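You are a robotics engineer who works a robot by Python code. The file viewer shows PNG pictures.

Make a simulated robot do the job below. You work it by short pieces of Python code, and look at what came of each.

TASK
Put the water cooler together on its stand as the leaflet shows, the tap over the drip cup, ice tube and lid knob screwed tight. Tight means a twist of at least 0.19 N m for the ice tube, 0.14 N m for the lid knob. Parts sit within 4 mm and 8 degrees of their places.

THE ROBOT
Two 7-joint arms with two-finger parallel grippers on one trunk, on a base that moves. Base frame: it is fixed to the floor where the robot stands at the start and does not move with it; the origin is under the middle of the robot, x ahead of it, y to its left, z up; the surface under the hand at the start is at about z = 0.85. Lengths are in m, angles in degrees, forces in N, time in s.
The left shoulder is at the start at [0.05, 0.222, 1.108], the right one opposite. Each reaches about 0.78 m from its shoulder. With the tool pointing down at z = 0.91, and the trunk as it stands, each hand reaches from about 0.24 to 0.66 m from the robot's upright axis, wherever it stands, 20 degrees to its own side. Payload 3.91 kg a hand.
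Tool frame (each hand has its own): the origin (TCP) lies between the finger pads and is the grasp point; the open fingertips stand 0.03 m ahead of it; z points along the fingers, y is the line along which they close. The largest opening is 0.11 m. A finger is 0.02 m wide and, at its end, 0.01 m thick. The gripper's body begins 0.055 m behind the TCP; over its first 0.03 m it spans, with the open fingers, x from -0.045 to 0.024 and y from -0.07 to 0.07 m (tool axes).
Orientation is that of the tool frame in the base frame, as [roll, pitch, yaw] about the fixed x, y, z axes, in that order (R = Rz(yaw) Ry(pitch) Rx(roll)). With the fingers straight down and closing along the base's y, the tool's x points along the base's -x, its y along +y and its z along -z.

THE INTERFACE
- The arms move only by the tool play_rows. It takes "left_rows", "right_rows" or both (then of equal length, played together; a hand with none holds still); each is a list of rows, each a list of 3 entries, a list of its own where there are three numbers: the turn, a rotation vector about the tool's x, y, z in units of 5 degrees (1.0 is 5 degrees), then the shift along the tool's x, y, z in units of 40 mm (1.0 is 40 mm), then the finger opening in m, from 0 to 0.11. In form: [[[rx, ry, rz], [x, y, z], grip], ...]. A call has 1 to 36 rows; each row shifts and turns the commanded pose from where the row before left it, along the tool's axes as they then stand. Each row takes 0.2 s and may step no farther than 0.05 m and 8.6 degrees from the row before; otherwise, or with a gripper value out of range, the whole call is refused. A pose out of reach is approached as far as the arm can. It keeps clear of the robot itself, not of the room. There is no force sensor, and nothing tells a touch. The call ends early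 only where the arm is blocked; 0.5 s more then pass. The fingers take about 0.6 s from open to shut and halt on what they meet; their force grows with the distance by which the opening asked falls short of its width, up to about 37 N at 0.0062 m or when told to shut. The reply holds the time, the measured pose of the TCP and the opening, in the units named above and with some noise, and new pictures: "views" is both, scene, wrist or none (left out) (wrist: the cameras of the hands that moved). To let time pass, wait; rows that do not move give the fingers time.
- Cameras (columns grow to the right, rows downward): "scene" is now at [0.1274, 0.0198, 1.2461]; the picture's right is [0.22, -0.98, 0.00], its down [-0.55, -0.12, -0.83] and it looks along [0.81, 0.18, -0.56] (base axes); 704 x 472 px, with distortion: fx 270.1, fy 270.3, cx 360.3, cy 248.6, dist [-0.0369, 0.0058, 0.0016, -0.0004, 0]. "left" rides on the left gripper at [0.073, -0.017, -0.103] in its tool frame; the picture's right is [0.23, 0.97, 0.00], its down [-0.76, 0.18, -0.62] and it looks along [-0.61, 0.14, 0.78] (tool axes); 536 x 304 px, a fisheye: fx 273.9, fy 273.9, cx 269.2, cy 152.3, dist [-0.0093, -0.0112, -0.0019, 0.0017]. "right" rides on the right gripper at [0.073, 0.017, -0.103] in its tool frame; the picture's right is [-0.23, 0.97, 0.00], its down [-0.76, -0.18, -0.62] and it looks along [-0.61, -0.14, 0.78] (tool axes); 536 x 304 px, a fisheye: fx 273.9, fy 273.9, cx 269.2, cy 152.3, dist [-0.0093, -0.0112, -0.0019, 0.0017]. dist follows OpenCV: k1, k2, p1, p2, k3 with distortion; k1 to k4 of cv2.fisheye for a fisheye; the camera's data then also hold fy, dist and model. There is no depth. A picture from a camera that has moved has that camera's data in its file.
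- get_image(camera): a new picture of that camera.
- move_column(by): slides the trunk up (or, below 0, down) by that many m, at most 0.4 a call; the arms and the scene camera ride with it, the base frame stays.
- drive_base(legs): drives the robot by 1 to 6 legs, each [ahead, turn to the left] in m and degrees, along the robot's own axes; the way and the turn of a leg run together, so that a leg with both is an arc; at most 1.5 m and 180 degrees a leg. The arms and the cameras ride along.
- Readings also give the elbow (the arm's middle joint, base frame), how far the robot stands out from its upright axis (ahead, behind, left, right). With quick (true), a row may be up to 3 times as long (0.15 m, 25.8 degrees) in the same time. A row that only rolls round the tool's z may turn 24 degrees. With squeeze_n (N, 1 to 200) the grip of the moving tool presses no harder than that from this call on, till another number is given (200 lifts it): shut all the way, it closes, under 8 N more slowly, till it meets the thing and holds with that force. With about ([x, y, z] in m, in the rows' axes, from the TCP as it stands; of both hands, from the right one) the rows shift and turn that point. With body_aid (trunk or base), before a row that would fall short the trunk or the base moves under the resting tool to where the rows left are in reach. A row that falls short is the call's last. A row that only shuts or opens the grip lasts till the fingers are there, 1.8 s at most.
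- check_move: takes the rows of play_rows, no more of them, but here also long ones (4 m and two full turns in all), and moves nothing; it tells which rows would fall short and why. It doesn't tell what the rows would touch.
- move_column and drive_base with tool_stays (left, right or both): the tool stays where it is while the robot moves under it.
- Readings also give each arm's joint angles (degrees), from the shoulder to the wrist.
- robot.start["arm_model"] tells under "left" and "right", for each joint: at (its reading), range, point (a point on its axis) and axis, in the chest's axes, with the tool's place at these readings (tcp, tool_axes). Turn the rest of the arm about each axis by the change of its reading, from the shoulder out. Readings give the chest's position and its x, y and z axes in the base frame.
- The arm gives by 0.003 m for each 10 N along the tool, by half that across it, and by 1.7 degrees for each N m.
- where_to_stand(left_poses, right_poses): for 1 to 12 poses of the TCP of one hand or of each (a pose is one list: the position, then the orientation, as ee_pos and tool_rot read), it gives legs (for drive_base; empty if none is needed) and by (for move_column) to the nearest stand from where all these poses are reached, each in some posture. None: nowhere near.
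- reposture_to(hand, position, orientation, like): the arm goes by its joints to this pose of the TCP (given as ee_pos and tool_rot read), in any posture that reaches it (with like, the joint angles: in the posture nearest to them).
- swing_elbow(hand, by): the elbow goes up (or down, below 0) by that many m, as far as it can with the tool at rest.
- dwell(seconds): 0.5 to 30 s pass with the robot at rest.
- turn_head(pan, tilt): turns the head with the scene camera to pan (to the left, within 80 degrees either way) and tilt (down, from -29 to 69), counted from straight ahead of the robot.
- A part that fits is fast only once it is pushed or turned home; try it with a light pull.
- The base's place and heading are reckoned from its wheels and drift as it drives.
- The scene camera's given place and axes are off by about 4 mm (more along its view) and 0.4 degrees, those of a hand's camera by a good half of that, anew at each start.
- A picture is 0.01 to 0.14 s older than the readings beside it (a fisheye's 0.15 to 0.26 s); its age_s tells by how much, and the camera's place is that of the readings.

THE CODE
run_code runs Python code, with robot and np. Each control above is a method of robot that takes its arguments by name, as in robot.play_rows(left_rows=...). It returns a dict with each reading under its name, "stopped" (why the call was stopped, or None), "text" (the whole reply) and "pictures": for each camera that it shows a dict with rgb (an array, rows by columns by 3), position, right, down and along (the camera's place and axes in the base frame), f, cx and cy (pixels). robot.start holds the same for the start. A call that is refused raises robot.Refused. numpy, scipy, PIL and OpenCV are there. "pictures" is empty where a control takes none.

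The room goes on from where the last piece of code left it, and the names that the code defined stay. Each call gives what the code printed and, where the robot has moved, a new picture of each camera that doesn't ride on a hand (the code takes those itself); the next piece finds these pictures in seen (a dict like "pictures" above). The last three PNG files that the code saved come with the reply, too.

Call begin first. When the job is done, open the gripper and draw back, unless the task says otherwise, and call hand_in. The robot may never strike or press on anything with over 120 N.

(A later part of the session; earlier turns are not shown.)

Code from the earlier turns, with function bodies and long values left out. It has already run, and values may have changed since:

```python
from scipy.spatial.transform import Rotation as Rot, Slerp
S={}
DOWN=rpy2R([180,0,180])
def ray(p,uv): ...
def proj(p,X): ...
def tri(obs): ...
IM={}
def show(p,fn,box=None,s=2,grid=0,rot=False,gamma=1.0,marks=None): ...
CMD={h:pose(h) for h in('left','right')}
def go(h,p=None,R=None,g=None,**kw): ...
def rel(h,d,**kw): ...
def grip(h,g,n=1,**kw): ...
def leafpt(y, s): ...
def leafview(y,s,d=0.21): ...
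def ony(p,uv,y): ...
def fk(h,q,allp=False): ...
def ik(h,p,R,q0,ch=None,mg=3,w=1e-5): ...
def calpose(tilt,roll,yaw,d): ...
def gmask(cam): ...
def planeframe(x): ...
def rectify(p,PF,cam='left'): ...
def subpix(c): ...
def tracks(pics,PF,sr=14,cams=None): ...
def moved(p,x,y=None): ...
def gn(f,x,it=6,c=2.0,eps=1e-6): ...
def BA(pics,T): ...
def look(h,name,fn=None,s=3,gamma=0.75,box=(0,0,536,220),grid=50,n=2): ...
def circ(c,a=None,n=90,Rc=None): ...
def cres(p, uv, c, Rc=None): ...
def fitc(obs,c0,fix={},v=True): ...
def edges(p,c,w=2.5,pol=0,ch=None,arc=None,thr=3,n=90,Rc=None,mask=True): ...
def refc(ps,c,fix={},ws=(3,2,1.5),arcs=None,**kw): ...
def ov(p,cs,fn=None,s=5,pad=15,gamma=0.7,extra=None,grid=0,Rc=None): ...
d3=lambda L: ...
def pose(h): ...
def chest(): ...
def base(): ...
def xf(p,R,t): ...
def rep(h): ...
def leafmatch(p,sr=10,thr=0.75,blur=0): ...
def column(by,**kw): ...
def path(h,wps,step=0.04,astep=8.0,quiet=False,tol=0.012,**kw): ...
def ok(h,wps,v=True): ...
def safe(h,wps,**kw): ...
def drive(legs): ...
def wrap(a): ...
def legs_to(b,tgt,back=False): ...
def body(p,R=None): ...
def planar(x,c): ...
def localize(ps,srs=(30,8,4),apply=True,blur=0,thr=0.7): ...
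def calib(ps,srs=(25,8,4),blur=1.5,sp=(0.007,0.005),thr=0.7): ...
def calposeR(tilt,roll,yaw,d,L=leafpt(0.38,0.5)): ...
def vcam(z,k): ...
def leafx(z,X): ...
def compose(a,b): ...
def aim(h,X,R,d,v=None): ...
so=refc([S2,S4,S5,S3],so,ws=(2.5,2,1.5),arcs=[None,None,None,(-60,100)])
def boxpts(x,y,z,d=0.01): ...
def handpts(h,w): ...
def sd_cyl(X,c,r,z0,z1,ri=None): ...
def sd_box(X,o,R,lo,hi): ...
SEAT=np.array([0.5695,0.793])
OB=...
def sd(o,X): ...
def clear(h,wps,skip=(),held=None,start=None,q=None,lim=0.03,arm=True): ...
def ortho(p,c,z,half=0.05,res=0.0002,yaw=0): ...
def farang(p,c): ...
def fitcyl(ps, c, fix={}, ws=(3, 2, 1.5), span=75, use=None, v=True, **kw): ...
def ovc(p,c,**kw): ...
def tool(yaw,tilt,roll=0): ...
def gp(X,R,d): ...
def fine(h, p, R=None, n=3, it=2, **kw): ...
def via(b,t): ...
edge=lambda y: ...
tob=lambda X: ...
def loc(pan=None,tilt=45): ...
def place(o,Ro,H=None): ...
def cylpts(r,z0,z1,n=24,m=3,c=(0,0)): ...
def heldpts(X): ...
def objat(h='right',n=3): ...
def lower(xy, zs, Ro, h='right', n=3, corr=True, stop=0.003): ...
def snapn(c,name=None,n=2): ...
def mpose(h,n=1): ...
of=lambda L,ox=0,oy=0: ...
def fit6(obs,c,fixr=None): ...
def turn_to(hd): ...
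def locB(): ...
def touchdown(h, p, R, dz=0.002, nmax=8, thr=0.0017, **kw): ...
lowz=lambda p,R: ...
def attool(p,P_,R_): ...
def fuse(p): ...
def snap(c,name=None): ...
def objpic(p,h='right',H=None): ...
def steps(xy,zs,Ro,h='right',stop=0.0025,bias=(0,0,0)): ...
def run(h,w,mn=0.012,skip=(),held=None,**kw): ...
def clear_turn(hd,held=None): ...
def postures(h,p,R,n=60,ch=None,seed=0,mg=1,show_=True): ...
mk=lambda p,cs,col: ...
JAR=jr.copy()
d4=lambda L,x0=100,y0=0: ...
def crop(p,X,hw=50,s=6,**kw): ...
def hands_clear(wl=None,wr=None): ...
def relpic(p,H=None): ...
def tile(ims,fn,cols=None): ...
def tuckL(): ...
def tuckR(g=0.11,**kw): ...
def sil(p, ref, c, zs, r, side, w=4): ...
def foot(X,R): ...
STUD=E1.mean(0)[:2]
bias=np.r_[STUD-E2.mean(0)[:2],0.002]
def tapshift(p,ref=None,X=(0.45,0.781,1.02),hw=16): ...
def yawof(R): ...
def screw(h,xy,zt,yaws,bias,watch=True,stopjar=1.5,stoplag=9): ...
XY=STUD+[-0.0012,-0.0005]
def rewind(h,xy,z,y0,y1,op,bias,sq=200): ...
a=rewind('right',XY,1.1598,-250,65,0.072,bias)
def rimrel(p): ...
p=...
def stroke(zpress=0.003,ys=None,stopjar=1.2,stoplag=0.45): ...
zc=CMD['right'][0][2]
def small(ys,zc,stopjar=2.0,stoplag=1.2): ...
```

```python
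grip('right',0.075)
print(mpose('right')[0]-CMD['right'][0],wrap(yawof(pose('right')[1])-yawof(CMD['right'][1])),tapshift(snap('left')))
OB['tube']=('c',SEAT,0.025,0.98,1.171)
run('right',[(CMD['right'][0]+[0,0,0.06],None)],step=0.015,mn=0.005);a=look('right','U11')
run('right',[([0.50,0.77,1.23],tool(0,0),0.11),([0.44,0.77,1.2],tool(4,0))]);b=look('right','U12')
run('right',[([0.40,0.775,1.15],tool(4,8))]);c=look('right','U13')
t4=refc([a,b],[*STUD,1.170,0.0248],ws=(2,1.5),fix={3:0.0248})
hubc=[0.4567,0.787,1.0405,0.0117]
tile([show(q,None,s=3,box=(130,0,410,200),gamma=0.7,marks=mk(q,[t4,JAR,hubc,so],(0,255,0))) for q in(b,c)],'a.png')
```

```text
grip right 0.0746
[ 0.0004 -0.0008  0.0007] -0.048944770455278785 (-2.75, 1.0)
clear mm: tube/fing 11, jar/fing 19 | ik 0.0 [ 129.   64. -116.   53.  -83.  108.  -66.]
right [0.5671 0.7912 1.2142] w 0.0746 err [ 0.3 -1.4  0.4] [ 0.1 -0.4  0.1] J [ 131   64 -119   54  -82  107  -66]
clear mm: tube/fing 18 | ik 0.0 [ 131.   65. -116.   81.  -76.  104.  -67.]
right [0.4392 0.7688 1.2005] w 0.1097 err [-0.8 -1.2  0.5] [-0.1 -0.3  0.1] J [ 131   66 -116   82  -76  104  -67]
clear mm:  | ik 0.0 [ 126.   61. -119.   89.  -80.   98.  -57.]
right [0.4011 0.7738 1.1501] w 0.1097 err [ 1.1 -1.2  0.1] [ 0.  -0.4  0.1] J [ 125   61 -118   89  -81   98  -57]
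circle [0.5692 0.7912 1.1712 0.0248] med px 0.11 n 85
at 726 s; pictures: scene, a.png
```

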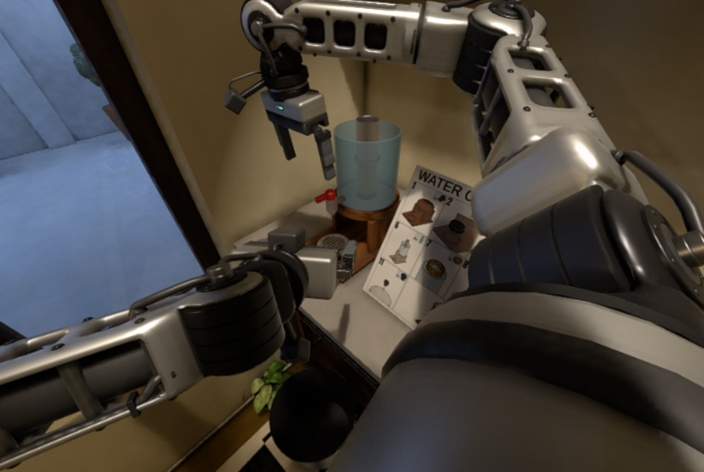

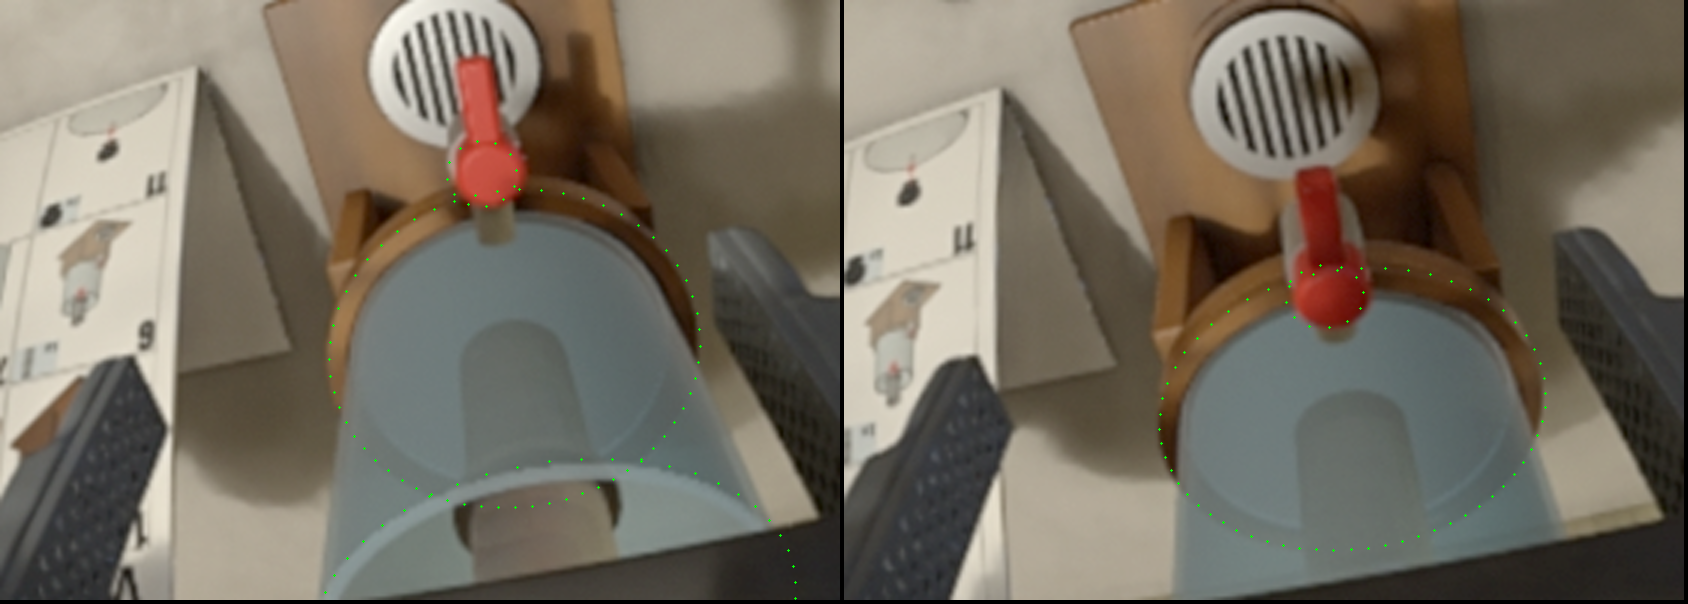

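```python
def tapcheck(ps):
    for q in ps:
        g_=refc([q],[0.4495,0.783,0.8938,0.041],fix={2:0.8938,3:0.041},ws=(4,3,2),arcs=[(100,260)],pol=-1)
        h_=refc([q],[0.4567,0.787,1.0405,0.0115],fix={2:1.0405,3:0.0115},ws=(4,3,2),arcs=[(-120,120)],pol=-1,ch=[1,-1,0])
        s_=refc([q],so,fix={2:so[2],3:so[3]},ws=(3,2),arcs=[(100,260)])
        f=lambda c:np.degrees(np.arctan2(s_[1]-c[1],s_[0]-c[0]));print('  cup dir',f(g_).round(2),'tap dir',f(h_).round(2))
tapcheck([b,c])
tuckL();tuckR()
assert clear_turn(0)>0.03
turn_to(0);p=loc(pan=25)
print(chest()[0]+chest()[1]@[0.05,-0.222,0])
```

```text
circle [0.4486 0.7847 0.8938 0.041 ] med px 0.1 n 42
circle [0.4571 0.7896 1.0405 0.0115] med px 0.18 n 90
circle [0.5708 0.7922 0.9871 0.0862] med px 0.1 n 71
  cup dir 3.52 tap dir 1.32
circle [0.4489 0.7841 0.8938 0.041 ] med px 0.05 n 90
circle [0.4571 0.7894 1.0405 0.0115] med px 0.24 n 90
circle [0.5715 0.7921 0.9871 0.0862] med px 0.24 n 75
  cup dir 3.76 tap dir 1.37
clear mm:  | ik 0.0 [ 119.   63.  -74.  133.  104. -102.   72.]
left [-0.1705  0.5137  1.241 ] w 0.1101 err [ 1.6 -1.1  1. ] [ 0.3 -0.   0.1] J [ 119   62  -75  133  104 -102   73]
clear mm:  | ik 0.0 [ 138.   52. -101.  126.  -76.   96.  -89.]
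right [0.2303 0.6362 1.2386] w 0.1097 err [ 0.1 -3.3 -1.4] [-0.3 -0.1  0.2] J [ 139   52 -102  127  -75   96  -89]
turn clear: leaflet/rightfing 94, shelf/rightarm 104, leaflet/leftfing 137, leaflet/rightarm 156
drive None  [ 0.1105  0.2437 -0.1489]
loc dx,dy mm [-0.8588  0.1593] deg 2.511 n 266 med 0.07
base [0.1097 0.2439 2.362 ]
[0.1721 0.0235 1.2293]
at 740 s; pictures: scene
```

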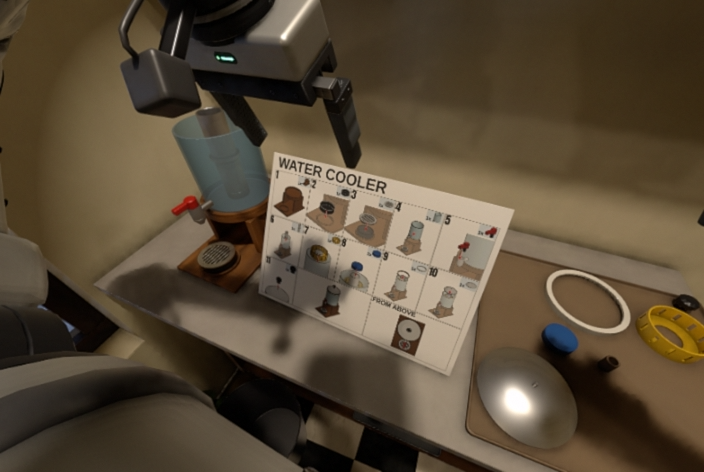

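```python
q=attool(dict(IM['J2']),np.zeros(3),np.eye(3))
for uv in[(1075,237),(1110,231),(1132,237),(1170,298),(1210,302),(1270,390),(1340,480)]:
    d=ray(q,d3(uv));o=q['position'];X=o+d*(0.01-o[0])/d[0];print(uv,np.round((X-[0,0.05,0])*1000,1))
assert clear_turn(30)>0.03
turn_to(30);p=loc(pan=0)
YB=np.array([0.707,-0.1425])
w=[([0.62,0.0,1.16],tool(-10,15)),aim('right',[*YB,0.88],tool(-40,8),0.27)];run('right',w);a=look('right','Y1')
w=[aim('right',[*YB,0.88],tool(-70,0),0.22)];run('right',w);b=look('right','Y2')
yc=fitcyl([a,b,IM['J5']],[*YB,0.051,0.855,0.897],ch=[0.5,0.5,-1],pol=-1,ws=(4,3,2))
tile([ovc(q,yc,s=4,pad=25) for q in(a,b)],'a.png')
```

```text
(1075, 237) [10.   1.1 27.4]
(1110, 231) [10.   7.8 27.6]
(1132, 237) [10.  10.8 23.8]
(1170, 298) [10.   9.2  1.3]
(1210, 302) [10.  14.8 -1.7]
(1270, 390) [ 10.   13.7 -25. ]
(1340, 480) [ 10.   14.6 -43.3]
turn clear: leaflet/rightfing 103, leaflet/leftfing 162, leaflet/rightbody 186, wallL/leftarm 196
drive None  [ 0.1121  0.2431 29.662 ]
loc dx,dy mm [ 0.0068 -0.1036] deg -0.68 n 266 med 0.08
base [ 0.1121  0.2431 28.9819]
clear mm:  | ik 0.0 [ 128.  101. -123.   93. -103.   90. -117.]
right [ 0.683  -0.1157  1.0283] w 0.1097 err [ 1.4 -0.5  1.1] [-0.1 -0.2 -0.2] J [ 127  100 -123   93 -103   90 -117]
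clear mm:  | ik 0.0 [ 121.   91. -132.   72.  -87.   80.  -99.]
right [ 0.708  -0.144   0.9856] w 0.1097 err [ 0.3 -1.4  1.7] [-0.1  0.1 -0.3] J [ 120   91 -130   72  -87   80  -99]
cyl [ 0.7131 -0.1459  0.0512  0.8544  0.8917] med 0.25 197
at 750 s; pictures: scene, a.png
```

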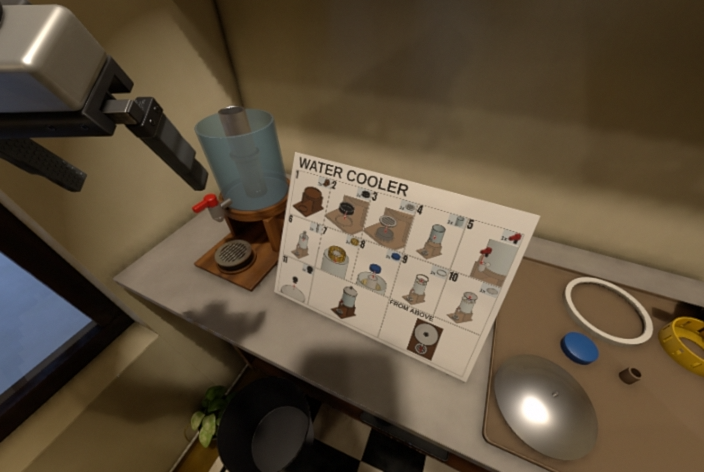

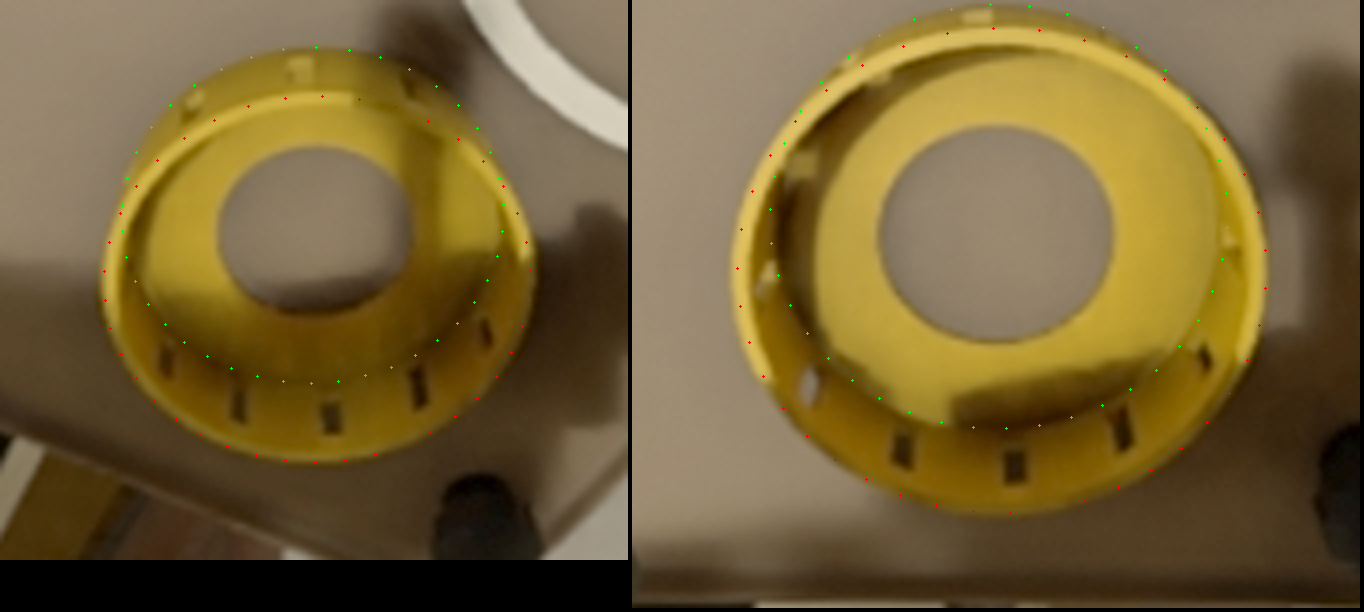

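```python
def handpts(h,w):
    sg=-1 if h=='left' else 1;P={}
    f=np.vstack([boxpts((-.01,.01),(w/2,w/2+.011),(0.002,.03),0.005),boxpts((-.01,.01),(w/2,w/2+.0155),(-.055,0.002))])
    P['fing']=np.vstack([f,f*[1,-1,1]])
    P['body']=np.vstack([boxpts((-.045,.024),(-.072,.072),(-.085,-.055),.012),boxpts((-.045,.037),(-.062,.062),(-.125,-.085),.015)])
    a=np.linspace(0,2*np.pi,16,endpoint=False)
    P['wrist']=np.vstack([np.c_[.047*np.cos(a),.047*np.sin(a),z+0*a] for z in np.linspace(-.235,-.125,7)])
    P['cam']=np.vstack([boxpts((.06,.105),(sg*.019-.022,sg*.019+.022),(-.135,-.09),.015),boxpts((.05,.095),(sg*.02-.005,sg*.02+.005),(-.165,-.135),.015)])
    return P
OB['yellow']=('c',yc[:2],0.0515,0.85,0.892)
R=tool(-70,0);G=np.r_[yc[:2],0.892-0.016+0.03]
run('right',[(G+[0,0,0.028],R,0.11)]);a=look('right','Y3')
y2=refc([a],[*yc[:2],0.892,0.0515],fix={2:0.892},ch=[0.5,0.5,-1],pol=-1,arcs=[(-160,20)],ws=(3,2));print(a['rightP']-a['cmd'][0])
off=(y2[:2]-a['rightP'][:2]);print('off',off)
G[:2]=CMD['right'][0][:2]+off
run('right',[(G,R)],step=0.008,mn=0.001);print(pose('right')[0]-G)
grip('right',0,squeeze_n=18)
b=look('right','Y4')
rel('right',[0,0,0.04],step=0.01);c=look('right','Y5')
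HELD=(np.array([0,0,b['rightP'][2]-0.8548]),DOWN.T);q=objpic(c)
hole=refc([q],[0,0,0.003,0.0265],fix={2:0.003},ch=[0.5,0.5,-1],pol=1,ws=(5,3,2));top=refc([q],[0,0,0.037,0.0515],fix={3:0.0515},ch=[0.5,0.5,-1],pol=-1,arcs=[(-60,60)],ws=(4,3,2))
ov(q,[hole,top],'b.png',s=4)
```

```text
clear mm: yellow/fing 13, knob/fing 28 | ik 0.0 [ 110.   85. -135.   67.  -78.   68. -102.]
right [ 0.7131 -0.147   0.9335] w 0.1097 err [ 0.  -1.1 -0.5] [ 0.  -0.1 -0.2] J [ 111   86 -135   67  -79   69 -102]
circle [ 0.7131 -0.1456  0.892   0.0507] med px 0.22 n 84
[-0.     -0.0009 -0.0007]
off [0.     0.0012]
clear mm: yellow/fing 3, tray/fing 21, knob/fing 25, table/fing 26 | ik 0.0 [ 105.   83. -137.   65.  -73.   62. -103.]
right [ 0.7127 -0.1452  0.9053] w 0.1097 err [-0.4 -0.5 -0.7] [ 0.  -0.1 -0.2] J [ 102   82 -135   64  -73   61 -104]
[-0.0004 -0.0005 -0.0007]
grip right 0.1019
right [ 0.7141 -0.1448  0.9469] w 0.1019 err [ 1.  -0.1  0.9] [ 0.  -0.1 -0.2] J [ 109   87 -130   68  -81   70 -101]
circle [0.0009 0.0007 0.003  0.0253] med px 0.28 n 89
circle [0.0031 0.0003 0.0349 0.0515] med px 0.27 n 45
at 756 s; pictures: scene, b.png
```

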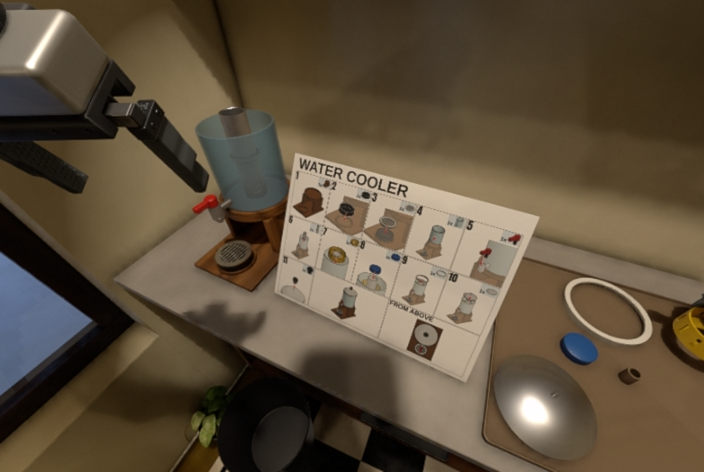

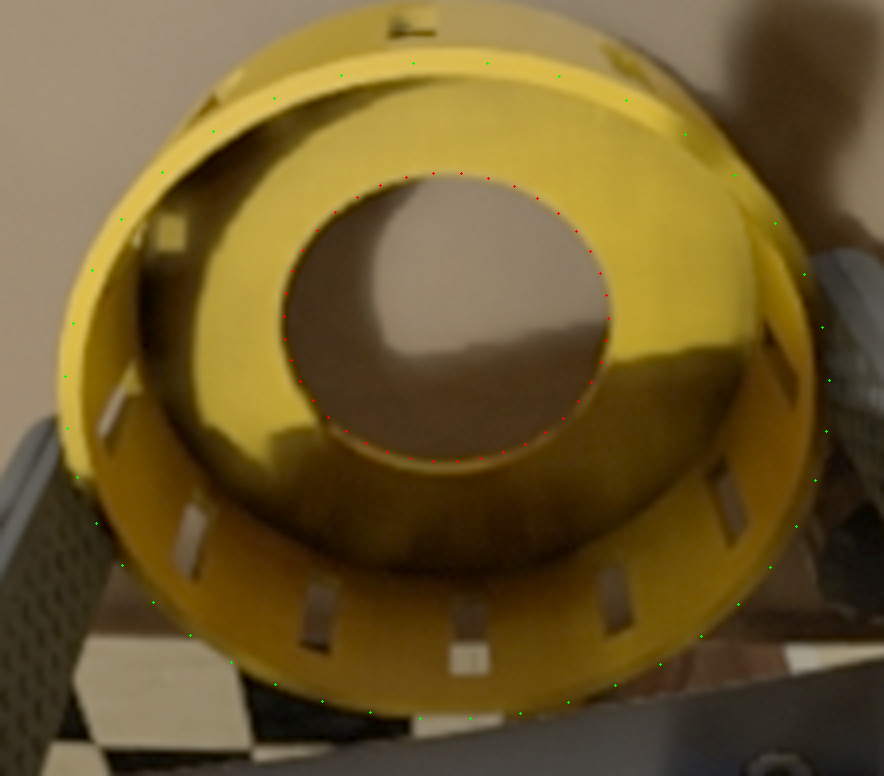

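```python
del OB['yellow'];hp=heldpts(cylpts(0.0515,0,0.037))
def carry(g=None,yaw=-20,tilt=0,z=1.24):
    run('right',[body([0.40,-0.2,z],tool(yaw,tilt))],held=hp)
run('right',[([0.68,-0.1,1.05],None),([0.60,0.02,1.18],tool(-30,0))],held=hp);carry()
assert clear_turn(105,hp)>0.03
turn_to(105);p=locB()
R=tool(50,0);Ro=R@HELD[1];TT=np.array([0.5692,0.7912])
run('right',[place([0.42,0.74,1.2],Ro),place([*TT,1.2],Ro)],held=hp,step=0.025);a=look('right','Y6')
run('right',[place([*TT,1.178],Ro)],held=hp,mn=0.004,step=0.01);b=look('right','Y7')
tile([show(q,None,s=5,box=(180,30,360,170),gamma=0.7,grid=20,marks=mk(q,[[*TT,1.171,0.0248]],(255,0,0))) for q in(a,b)],'a.png')
```

```text
clear mm: knob/held 24 | ik 0.001 [ 169.   89. -143.  111.  -79.  114.  -97.]
right [0.6002 0.0217 1.18  ] w 0.1019 err [ 0.2  1.7 -0. ] [-0.3 -0.2 -0.2] J [124  89 -96 111 -79 116 -97]
clear mm:  | ik 0.0 [ 121.   47.  -92.  102.  -64.  106. -102.]
right [0.5602 0.262  1.2409] w 0.1019 err [1.3 0.1 0.9] [ 0.  -0.2 -0.1] J [ 132   46 -106  102  -59   99 -105]
turn clear: leaflet/rightheld 59, leaflet/rightfing 85, shelf/rightarm 104, shelf/rightwrist 105
drive None  [  0.1108   0.2438 105.3819]
loc dx,dy mm [ 0.5804 -0.0248] deg -1.832 n 93 med 0.12
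base [  0.1114   0.2438 103.5494]
clear mm: tube/held 29 | ik 0.0 [ 133.   60. -118.   47.  -83.  111. -144.]
right [0.5682 0.792  1.2539] w 0.1019 err [-1.   0.8  1.7] [ 0.1  0.  -0.1] J [ 132   60 -117   45  -83  111 -144]
clear mm: tube/held 26, tube/fing 29 | ik 0.0 [ 131.   63. -117.   51.  -83.  109. -142.]
right [0.5693 0.7929 1.2314] w 0.1019 err [0.1 1.7 1.2] [ 0.1  0.  -0.1] J [ 131   62 -117   50  -83  109 -142]
at 773 s; pictures: scene, a.png
```

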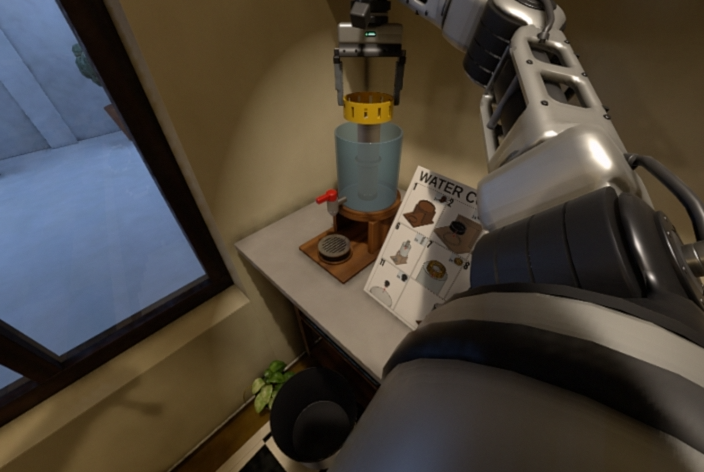

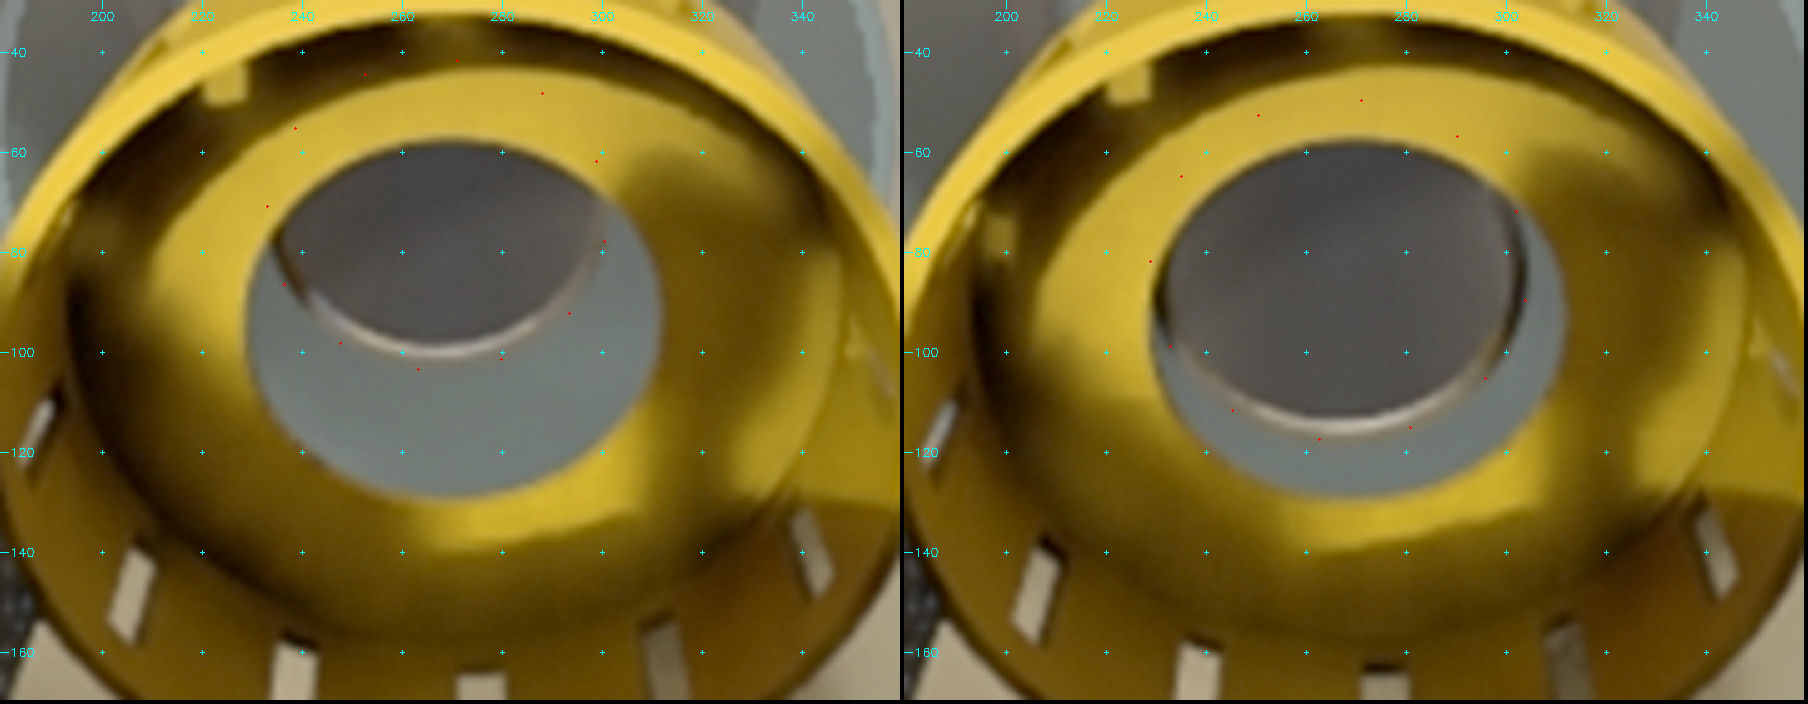

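```python
def holeoff(p,ztube=1.171,v=True):
    q=objpic(p);zo=(p['rightP']+p['rightR']@HELD[0])[2];Rw=p['rightR']@HELD[1]
    c0=Rw.T@(np.r_[TT,ztube]-(p['rightP']+p['rightR']@HELD[0]))
    t=refc([q],[*c0,0.0248],fix={2:c0[2],3:0.0248},ws=(2.5,2,1.5),arcs=[(-70,70)],pol=-1,ch=[1,0,-0.6])
    return t,Rw,q
q=objpic(b);hn=fitc([(q,edges(q,[0,0,0.003,0.026],3,pol=1,ch=[.5,.5,-1],arc=(90,270))),],[0,0,0.003,0.026],fix={2:0.003})
hf_=fitc([(q,edges(q,[0,0,0.0,0.026],3,pol=1,ch=[.5,.5,-1],arc=(-90,90))),],[0,0,0.0,0.026],fix={2:0.0})
ha=refc([q],[0,0,0.0015,0.026],fix={2:0.0015},pol=1,ch=[.5,.5,-1])
tb=fitc([(q,[(229.6,90),(304.4,83),(267,117),(238,104.5),(296,104.5),(250,113.2),(283,113.5)])],[0,0,-0.008,0.0248],fix={2:1.171-(b['rightP']+b['rightR']@HELD[0])[2]})
qa=objpic(a);ta=fitc([(qa,[(234,78),(301.5,72),(267,102),(243,93.7),(290,94.5)])],[0,0,-0.03,0.0248],fix={2:1.171-(a['rightP']+a['rightR']@HELD[0])[2]})
```

```text
circle [0.0021 0.0006 0.003  0.0263] med px 0.18 n 75
circle [0.0016 0.0002 0.     0.0268] med px 0.1 n 55
circle [0.002  0.0004 0.0015 0.0259] med px 0.27 n 90
circle [-0.0018 -0.001  -0.0084  0.0247] med px 0.09 n 7
circle [-0.0016 -0.0009 -0.0306  0.0249] med px 0.16 n 5
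at 773 s; pictures: none, as the robot has not moved
```

```python
dv=Ro@np.array([-0.0035,-0.0014,0])
go('right',CMD['right'][0]+dv+[0,0,-0.0055],quiet=True);c=look('right','Y8')
zo=(c['rightP']+c['rightR']@HELD[0])[2];print(zo)
q=objpic(c);show(q,'b.png',s=8,box=(220,50,320,135),gamma=0.7,grid=10,marks=[(proj(q,circ([0.0018,0.0004,1.171-zo,0.0248],n=36)),(255,0,0))])
```

```text
1.1739467089253284
at 774 s; pictures: scene, b.png
```

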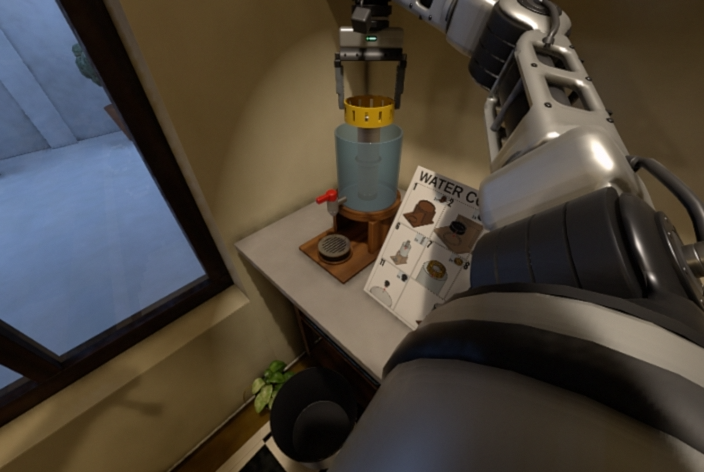

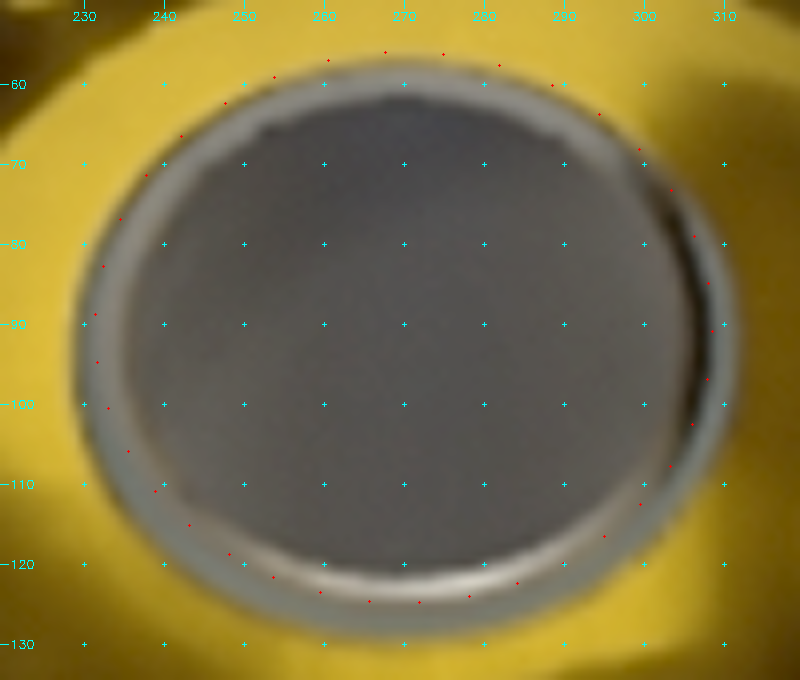

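```python
def sink(dzs,h='right',stop=0.0018,e0=None):
    p=snapn(h,None,1);e0=p[h+'P']-CMD[h][0] if e0 is None else e0
    for dz in dzs:
        rel(h,[0,0,-dz],step=0.006,quiet=True);p=snapn(h,None,1);e=p[h+'P']-CMD[h][0]-e0;o=p[h+'P']+p[h+'R']@HELD[0]
        print(f'obj z {o[2]:.4f} err',np.round(e*1000,1),np.round(Rot.from_matrix(p[h+'R']@CMD[h][1].T).as_rotvec(degrees=True),1),'w',S[h+'_gripper_width'])
        if e[2]>stop: print('held up');break
    return p
p=sink([0.004,0.004,0.008,0.012,0.012,0.012,0.012,0.01,0.006,0.004,0.003,0.002,0.002,0.002,0.002])
show(p,'a.png',s=3,box=(60,0,476,220),gamma=0.7)
```

```text
obj z 1.1687 err [ 0.1 -0.5 -1.3] [ 0.1 -0.  -0.1] w 0.1019
obj z 1.1660 err [ 0.2 -0.4  0. ] [ 0.1  0.  -0.1] w 0.1019
obj z 1.1589 err [0.  0.3 0.9] [ 0.1  0.1 -0.1] w 0.1018
obj z 1.1456 err [ 0.4 -0.3 -0.3] [ 0.1  0.1 -0.1] w 0.1018
obj z 1.1336 err [ 1.2 -0.1 -0.3] [ 0.1  0.1 -0.1] w 0.1018
obj z 1.1222 err [0.6 0.6 0.3] [ 0.2  0.  -0.1] w 0.1018
obj z 1.1089 err [ 0.8  0.6 -1.1] [ 0.   0.1 -0.1] w 0.1018
obj z 1.0997 err [ 0.3 -0.3 -0.3] [ 0.1  0.1 -0.1] w 0.1018
obj z 1.0934 err [ 0.3  1.1 -0.5] [ 0.1  0.  -0.1] w 0.1018
obj z 1.0895 err [ 0.9 -0.2 -0.5] [ 0.1  0.1 -0.1] w 0.1018
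obj z 1.0876 err [0.1 0.6 0.7] [ 0.1 -0.  -0.1] w 0.1018
obj z 1.0875 err [-0.1  0.5  2.6] [ 0.2 -0.1 -0.1] w 0.1018
held up
at 789 s; pictures: scene, a.png
```

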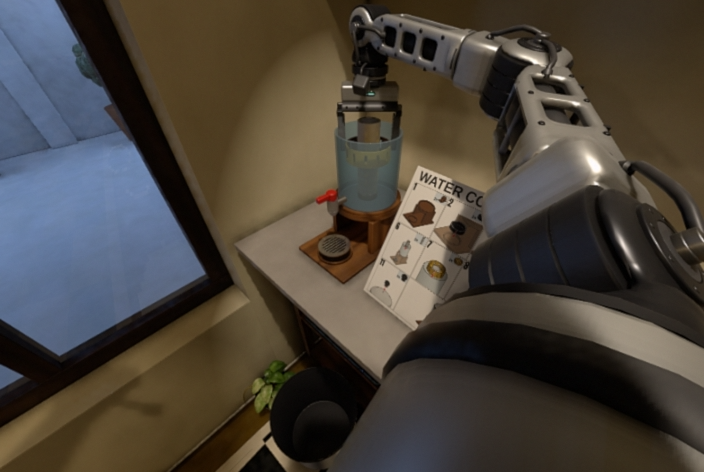

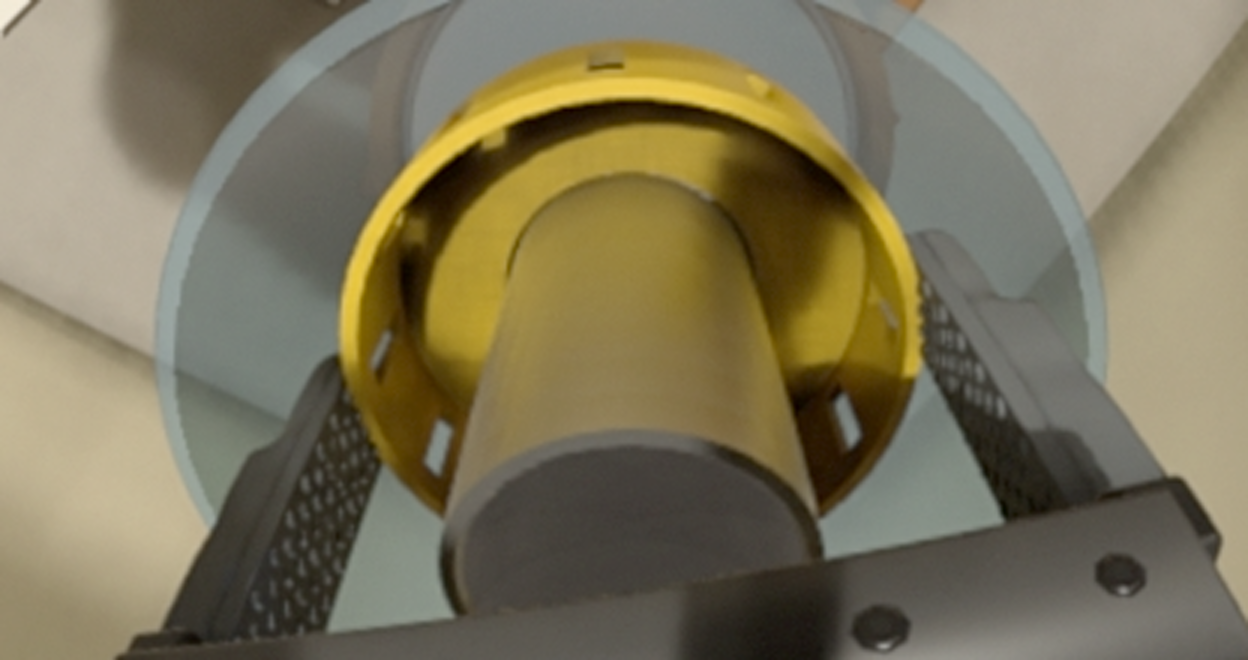

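```python
rel('right',[0,0,0.0018],quiet=True)
grip('right',0.1075)
rel('right',[0,0,0.025],step=0.006);rel('right',[0,0,0.06],step=0.012);a=look('right','Y9')
yt=refc([a],[*TT,1.1245,0.0515],fix={3:0.0515},ch=[0.5,0.5,-1],pol=-1,arcs=[(-60,160)],ws=(4,3,2))
ov(a,[yt],'b.png',s=3,pad=50)
tuckR();assert clear_turn(20)>0.03
turn_to(20);p=loc(pan=5)
BL=np.array([0.6074,0.055])
w=[([0.56,0.06,1.16],tool(-20,15)),aim('right',[*BL,0.865],tool(-30,8),0.24)];run('right',w);a=look('right','C10')
w=[aim('right',[*BL,0.865],tool(-60,35),0.22)];clear('right',w)
w=[aim('right',[*BL,0.865],tool(10,35),0.22)];run('right',w);b=look('right','C11')
bc=fitcyl([a,b],[*BL,0.029,0.855,0.872],ch=[-1,0,1],pol=-1,ws=(5,4,3,2))
tile([ovc(q,bc,s=6) for q in(a,b)],'a.png')
```

```text
grip right 0.108
right [0.5679 0.7889 1.1633] w 0.108 err [-0.1  1.3  0.8] [ 0.2 -0.1 -0.1] J [ 128   69 -121   61  -82  101 -138]
right [0.5674 0.7895 1.2237] w 0.108 err [-0.6  1.9  1.2] [ 0.2 -0.1 -0.1] J [ 132   64 -118   53  -82  108 -141]
circle [0.5683 0.7906 1.124  0.0515] med px 0.18 n 68
clear mm:  | ik 0.0 [ 140.   50. -103.  125.  -75.   94.  -89.]
right [0.2195 0.6398 1.2403] w 0.108 err [-1.9 -0.8  0.3] [ 0.1 -0.5  0.2] J [ 139   50 -103  126  -75   94  -89]
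turn clear: leaflet/rightfing 96, shelf/rightarm 102, leaflet/rightarm 164, leaflet/rightbody 180
drive None  [ 0.113   0.2436 19.6494]
loc dx,dy mm [-0.7231  0.0924] deg 1.709 n 266 med 0.08
base [ 0.1123  0.2437 21.2587]
clear mm:  | ik 0.0 [ 110.   71. -126.  119. -100.   74.  -80.]
right [0.5894 0.0656 0.9858] w 0.108 err [ 1.1 -2.9  0.1] [-0.2 -0.1 -0.1] J [ 110   72 -125  119 -100   74  -81]
clear mm: leaflet/cam -3, leaflet/arm 3, leaflet/wrist 4, leaflet/body 11, lid/fing 20, leafback/cam 24 | ik 0.0 [  98.   44. -125.  116. -114.   93.  -23.]
clear mm: lid/fing 20 | ik 0.0 [ 101.   93. -135.  140. -155.   58. -100.]
right [0.5497 0.0441 0.9517] w 0.108 err [ 0.8 -1.2  1.4] [-0.3 -0.3  0.2] J [ 101   93 -136  139 -156   57 -100]
cyl [0.6042 0.0549 0.0281 0.8565 0.8726] med 0.18 153
at 808 s; pictures: scene, b.png, a.png
```

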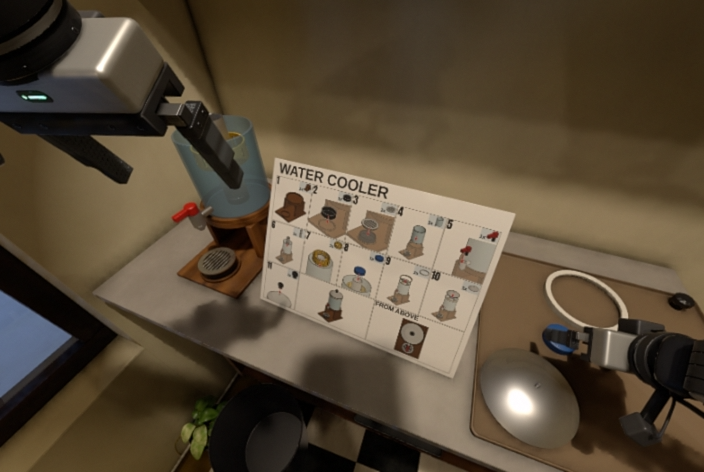

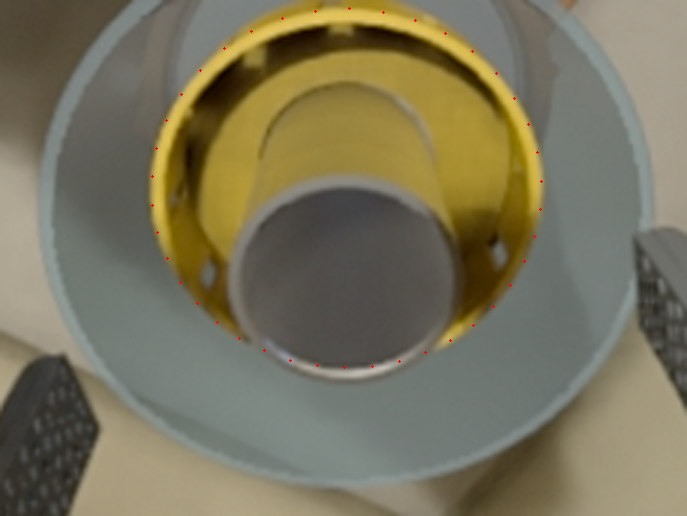

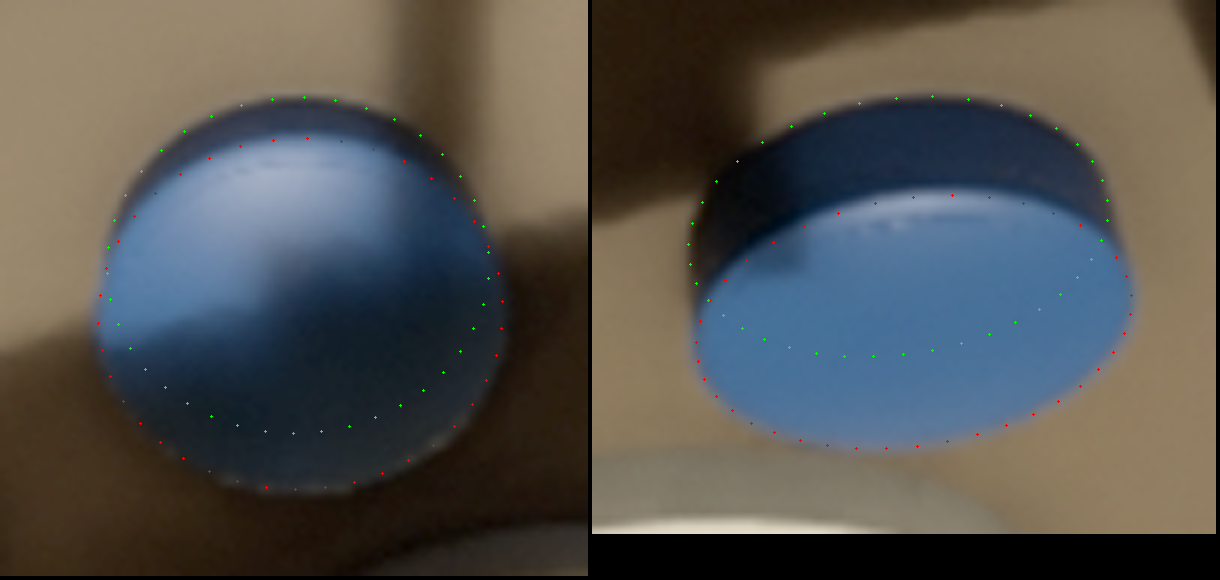

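```python
OB['blue']=('c',bc[:2],0.0283,0.85,0.873)
R=tool(-22,0);G=np.r_[bc[:2],0.8585+0.03]
run('right',[([0.58,0.05,0.97],tool(-10,15),0.075),(G+[0,0,0.03],R)]);a=look('right','C12')
b2=fitcyl([a],bc,fix={3:0.8555,4:0.8726},ch=[-1,0,1],pol=-1,ws=(4,3,2));G[:2]=CMD['right'][0][:2]+b2[:2]-a['rightP'][:2];G[2]-=(a['rightP']-CMD['right'][0])[2]
run('right',[(G,R)],step=0.008,mn=0.002)
grip('right',0,squeeze_n=30)
b=look('right','C13');del OB['blue']
rel('right',[0,0,0.05],step=0.012);c=look('right','C14')
HELD=(np.array([0,0,b['rightP'][2]-0.8548]),DOWN.T);q=objpic(c)
cc=fitcyl([q],[0,0,0.0283,0.0005,0.0178],fix={3:0.0005},ch=[-1,0,1],pol=-1,ws=(4,3,2),span=60);print(HELD[0])
ovc(q,cc,fn='a.png',s=6)
```

```text
clear mm: blue/fing 18, holder/fing 22, lid/fing 25 | ik 0.0 [  98.   68. -125.  105.  -94.   63. -100.]
right [0.6047 0.0529 0.9189] w 0.0753 err [ 0.5 -2.   0.4] [-0.3 -0.1 -0.2] J [  97   69 -122  106  -95   65 -100]
cyl [0.6045 0.0554 0.0279 0.8555 0.8726] med 0.26 69
clear mm: tray/fing 3, blue/fing 7, table/fing 8, holder/fing 20 | ik 0.0 [  93.   67. -123.  103.  -96.   60.  -99.]
right [0.6037 0.055  0.8887] w 0.0753 err [ 0.3 -2.9  0.5] [-0.4 -0.1 -0.2] J [  92   67 -123  103  -97   60  -99]
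grip right 0.0568
right [0.6035 0.0552 0.9382] w 0.0568 err [ 0.1 -2.7  0. ] [-0.2 -0.1  0.1] J [  98   70 -120  108  -94   68 -100]
cyl [0.0001 0.0009 0.028  0.0005 0.0172] med 0.09 78
[0.     0.     0.0331]
at 816 s; pictures: scene, a.png
```

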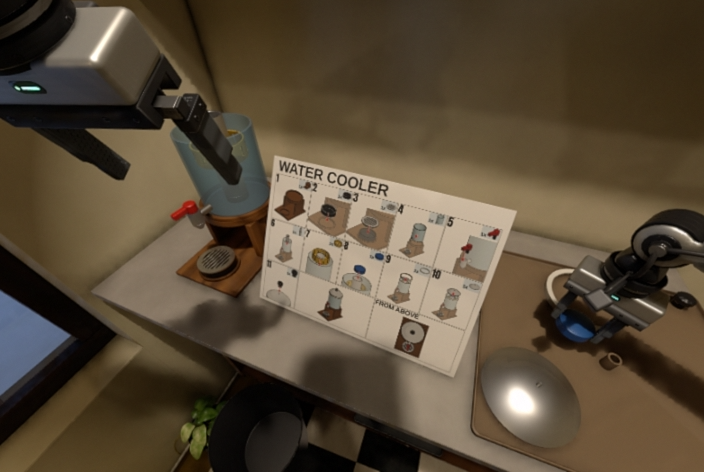

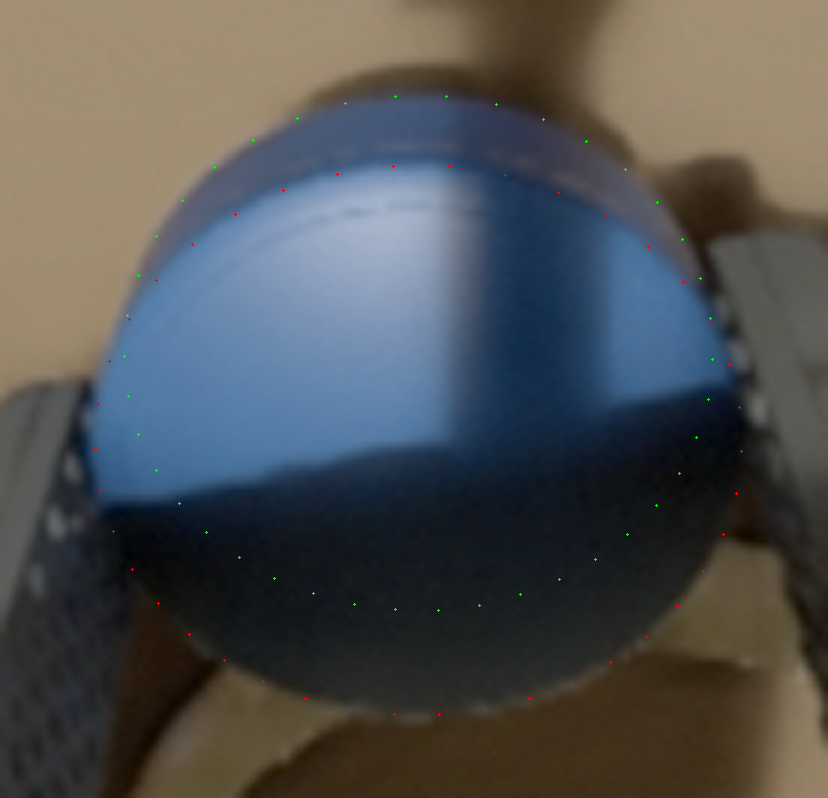

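```python
HELD=(HELD[0]+HELD[1]@np.array([cc[0],cc[1],0]),HELD[1]);hp=heldpts(cylpts(0.0283,0,0.018))
run('right',[([0.60,0.04,1.1],None),([0.60,0.08,1.18],tool(-10,0))],held=hp);carry()
assert clear_turn(105,hp)>0.03
turn_to(105);p=locB()
R=tool(50,0);Ro=R@HELD[1];fw=Ro[:2,0]
OB['yellow']=('c',SEAT,0.0515,1.087,1.125)
run('right',[place([0.42,0.74,1.2],Ro),place([*(TT+0.035*fw*0-0.0*fw),1.215],Ro)],held=hp,step=0.025);a=look('right','C15')
run('right',[place([*(TT+0.02*fw),1.195],Ro)],held=hp,step=0.015);b=look('right','C16')
run('right',[place([*TT,1.185],Ro)],held=hp,step=0.015,mn=0.005);c=look('right','C17')
tile([show(q,None,s=5,box=(210,10,330,130),gamma=0.7,grid=20,marks=mk(q,[[*TT,1.171,0.0248]],(255,0,0))) for q in(a,b,c)],'a.png')
```

```text
clear mm:  | ik 0.0 [ 123.   67. -103.  105.  -73.  103. -111.]
right [0.5995 0.0763 1.1805] w 0.0568 err [-0.5 -3.7  0.5] [-0.  -0.2 -0.1] J [ 124   67 -105  105  -73  103 -110]
clear mm:  | ik 0.0 [ 126.   45.  -99.  101.  -62.  102. -104.]
right [0.5572 0.2013 1.241 ] w 0.0568 err [-0.4 -1.   1. ] [ 0.  -0.1 -0. ] J [ 127   46  -99  101  -62  102 -104]
turn clear: leaflet/rightheld 79, leaflet/rightfing 85, shelf/rightarm 104, shelf/rightwrist 105
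drive None  [  0.1107   0.2466 105.5587]
loc dx,dy mm [ 1.3491 -0.5413] deg -1.891 n 86 med 0.11
base [  0.112    0.2461 103.6672]
clear mm:  | ik 0.0 [ 129.   62. -110.   47.  -87.  113. -143.]
right [0.5688 0.7896 1.2488] w 0.0568 err [-1.1 -0.9  0.7] [-0.2 -0.1  0.1] J [ 127   62 -106   47  -90  114 -144]
clear mm: tube/held 24, tube/fing 27 | ik 0.0 [ 123.   60. -106.   41.  -89.  111. -148.]
right [0.582  0.805  1.2295] w 0.0568 err [-0.7 -0.8  1.4] [-0.2 -0.1  0.1] J [ 123   60 -106   40  -90  111 -148]
clear mm: tube/held 14, tube/fing 17 | ik 0.0 [ 124.   66. -106.   53.  -89.  111. -141.]
right [0.5697 0.7902 1.2174] w 0.0568 err [-0.1 -0.3 -0.7] [-0.1 -0.2  0.1] J [ 127   65 -110   53  -87  110 -141]
at 833 s; pictures: scene, a.png
```

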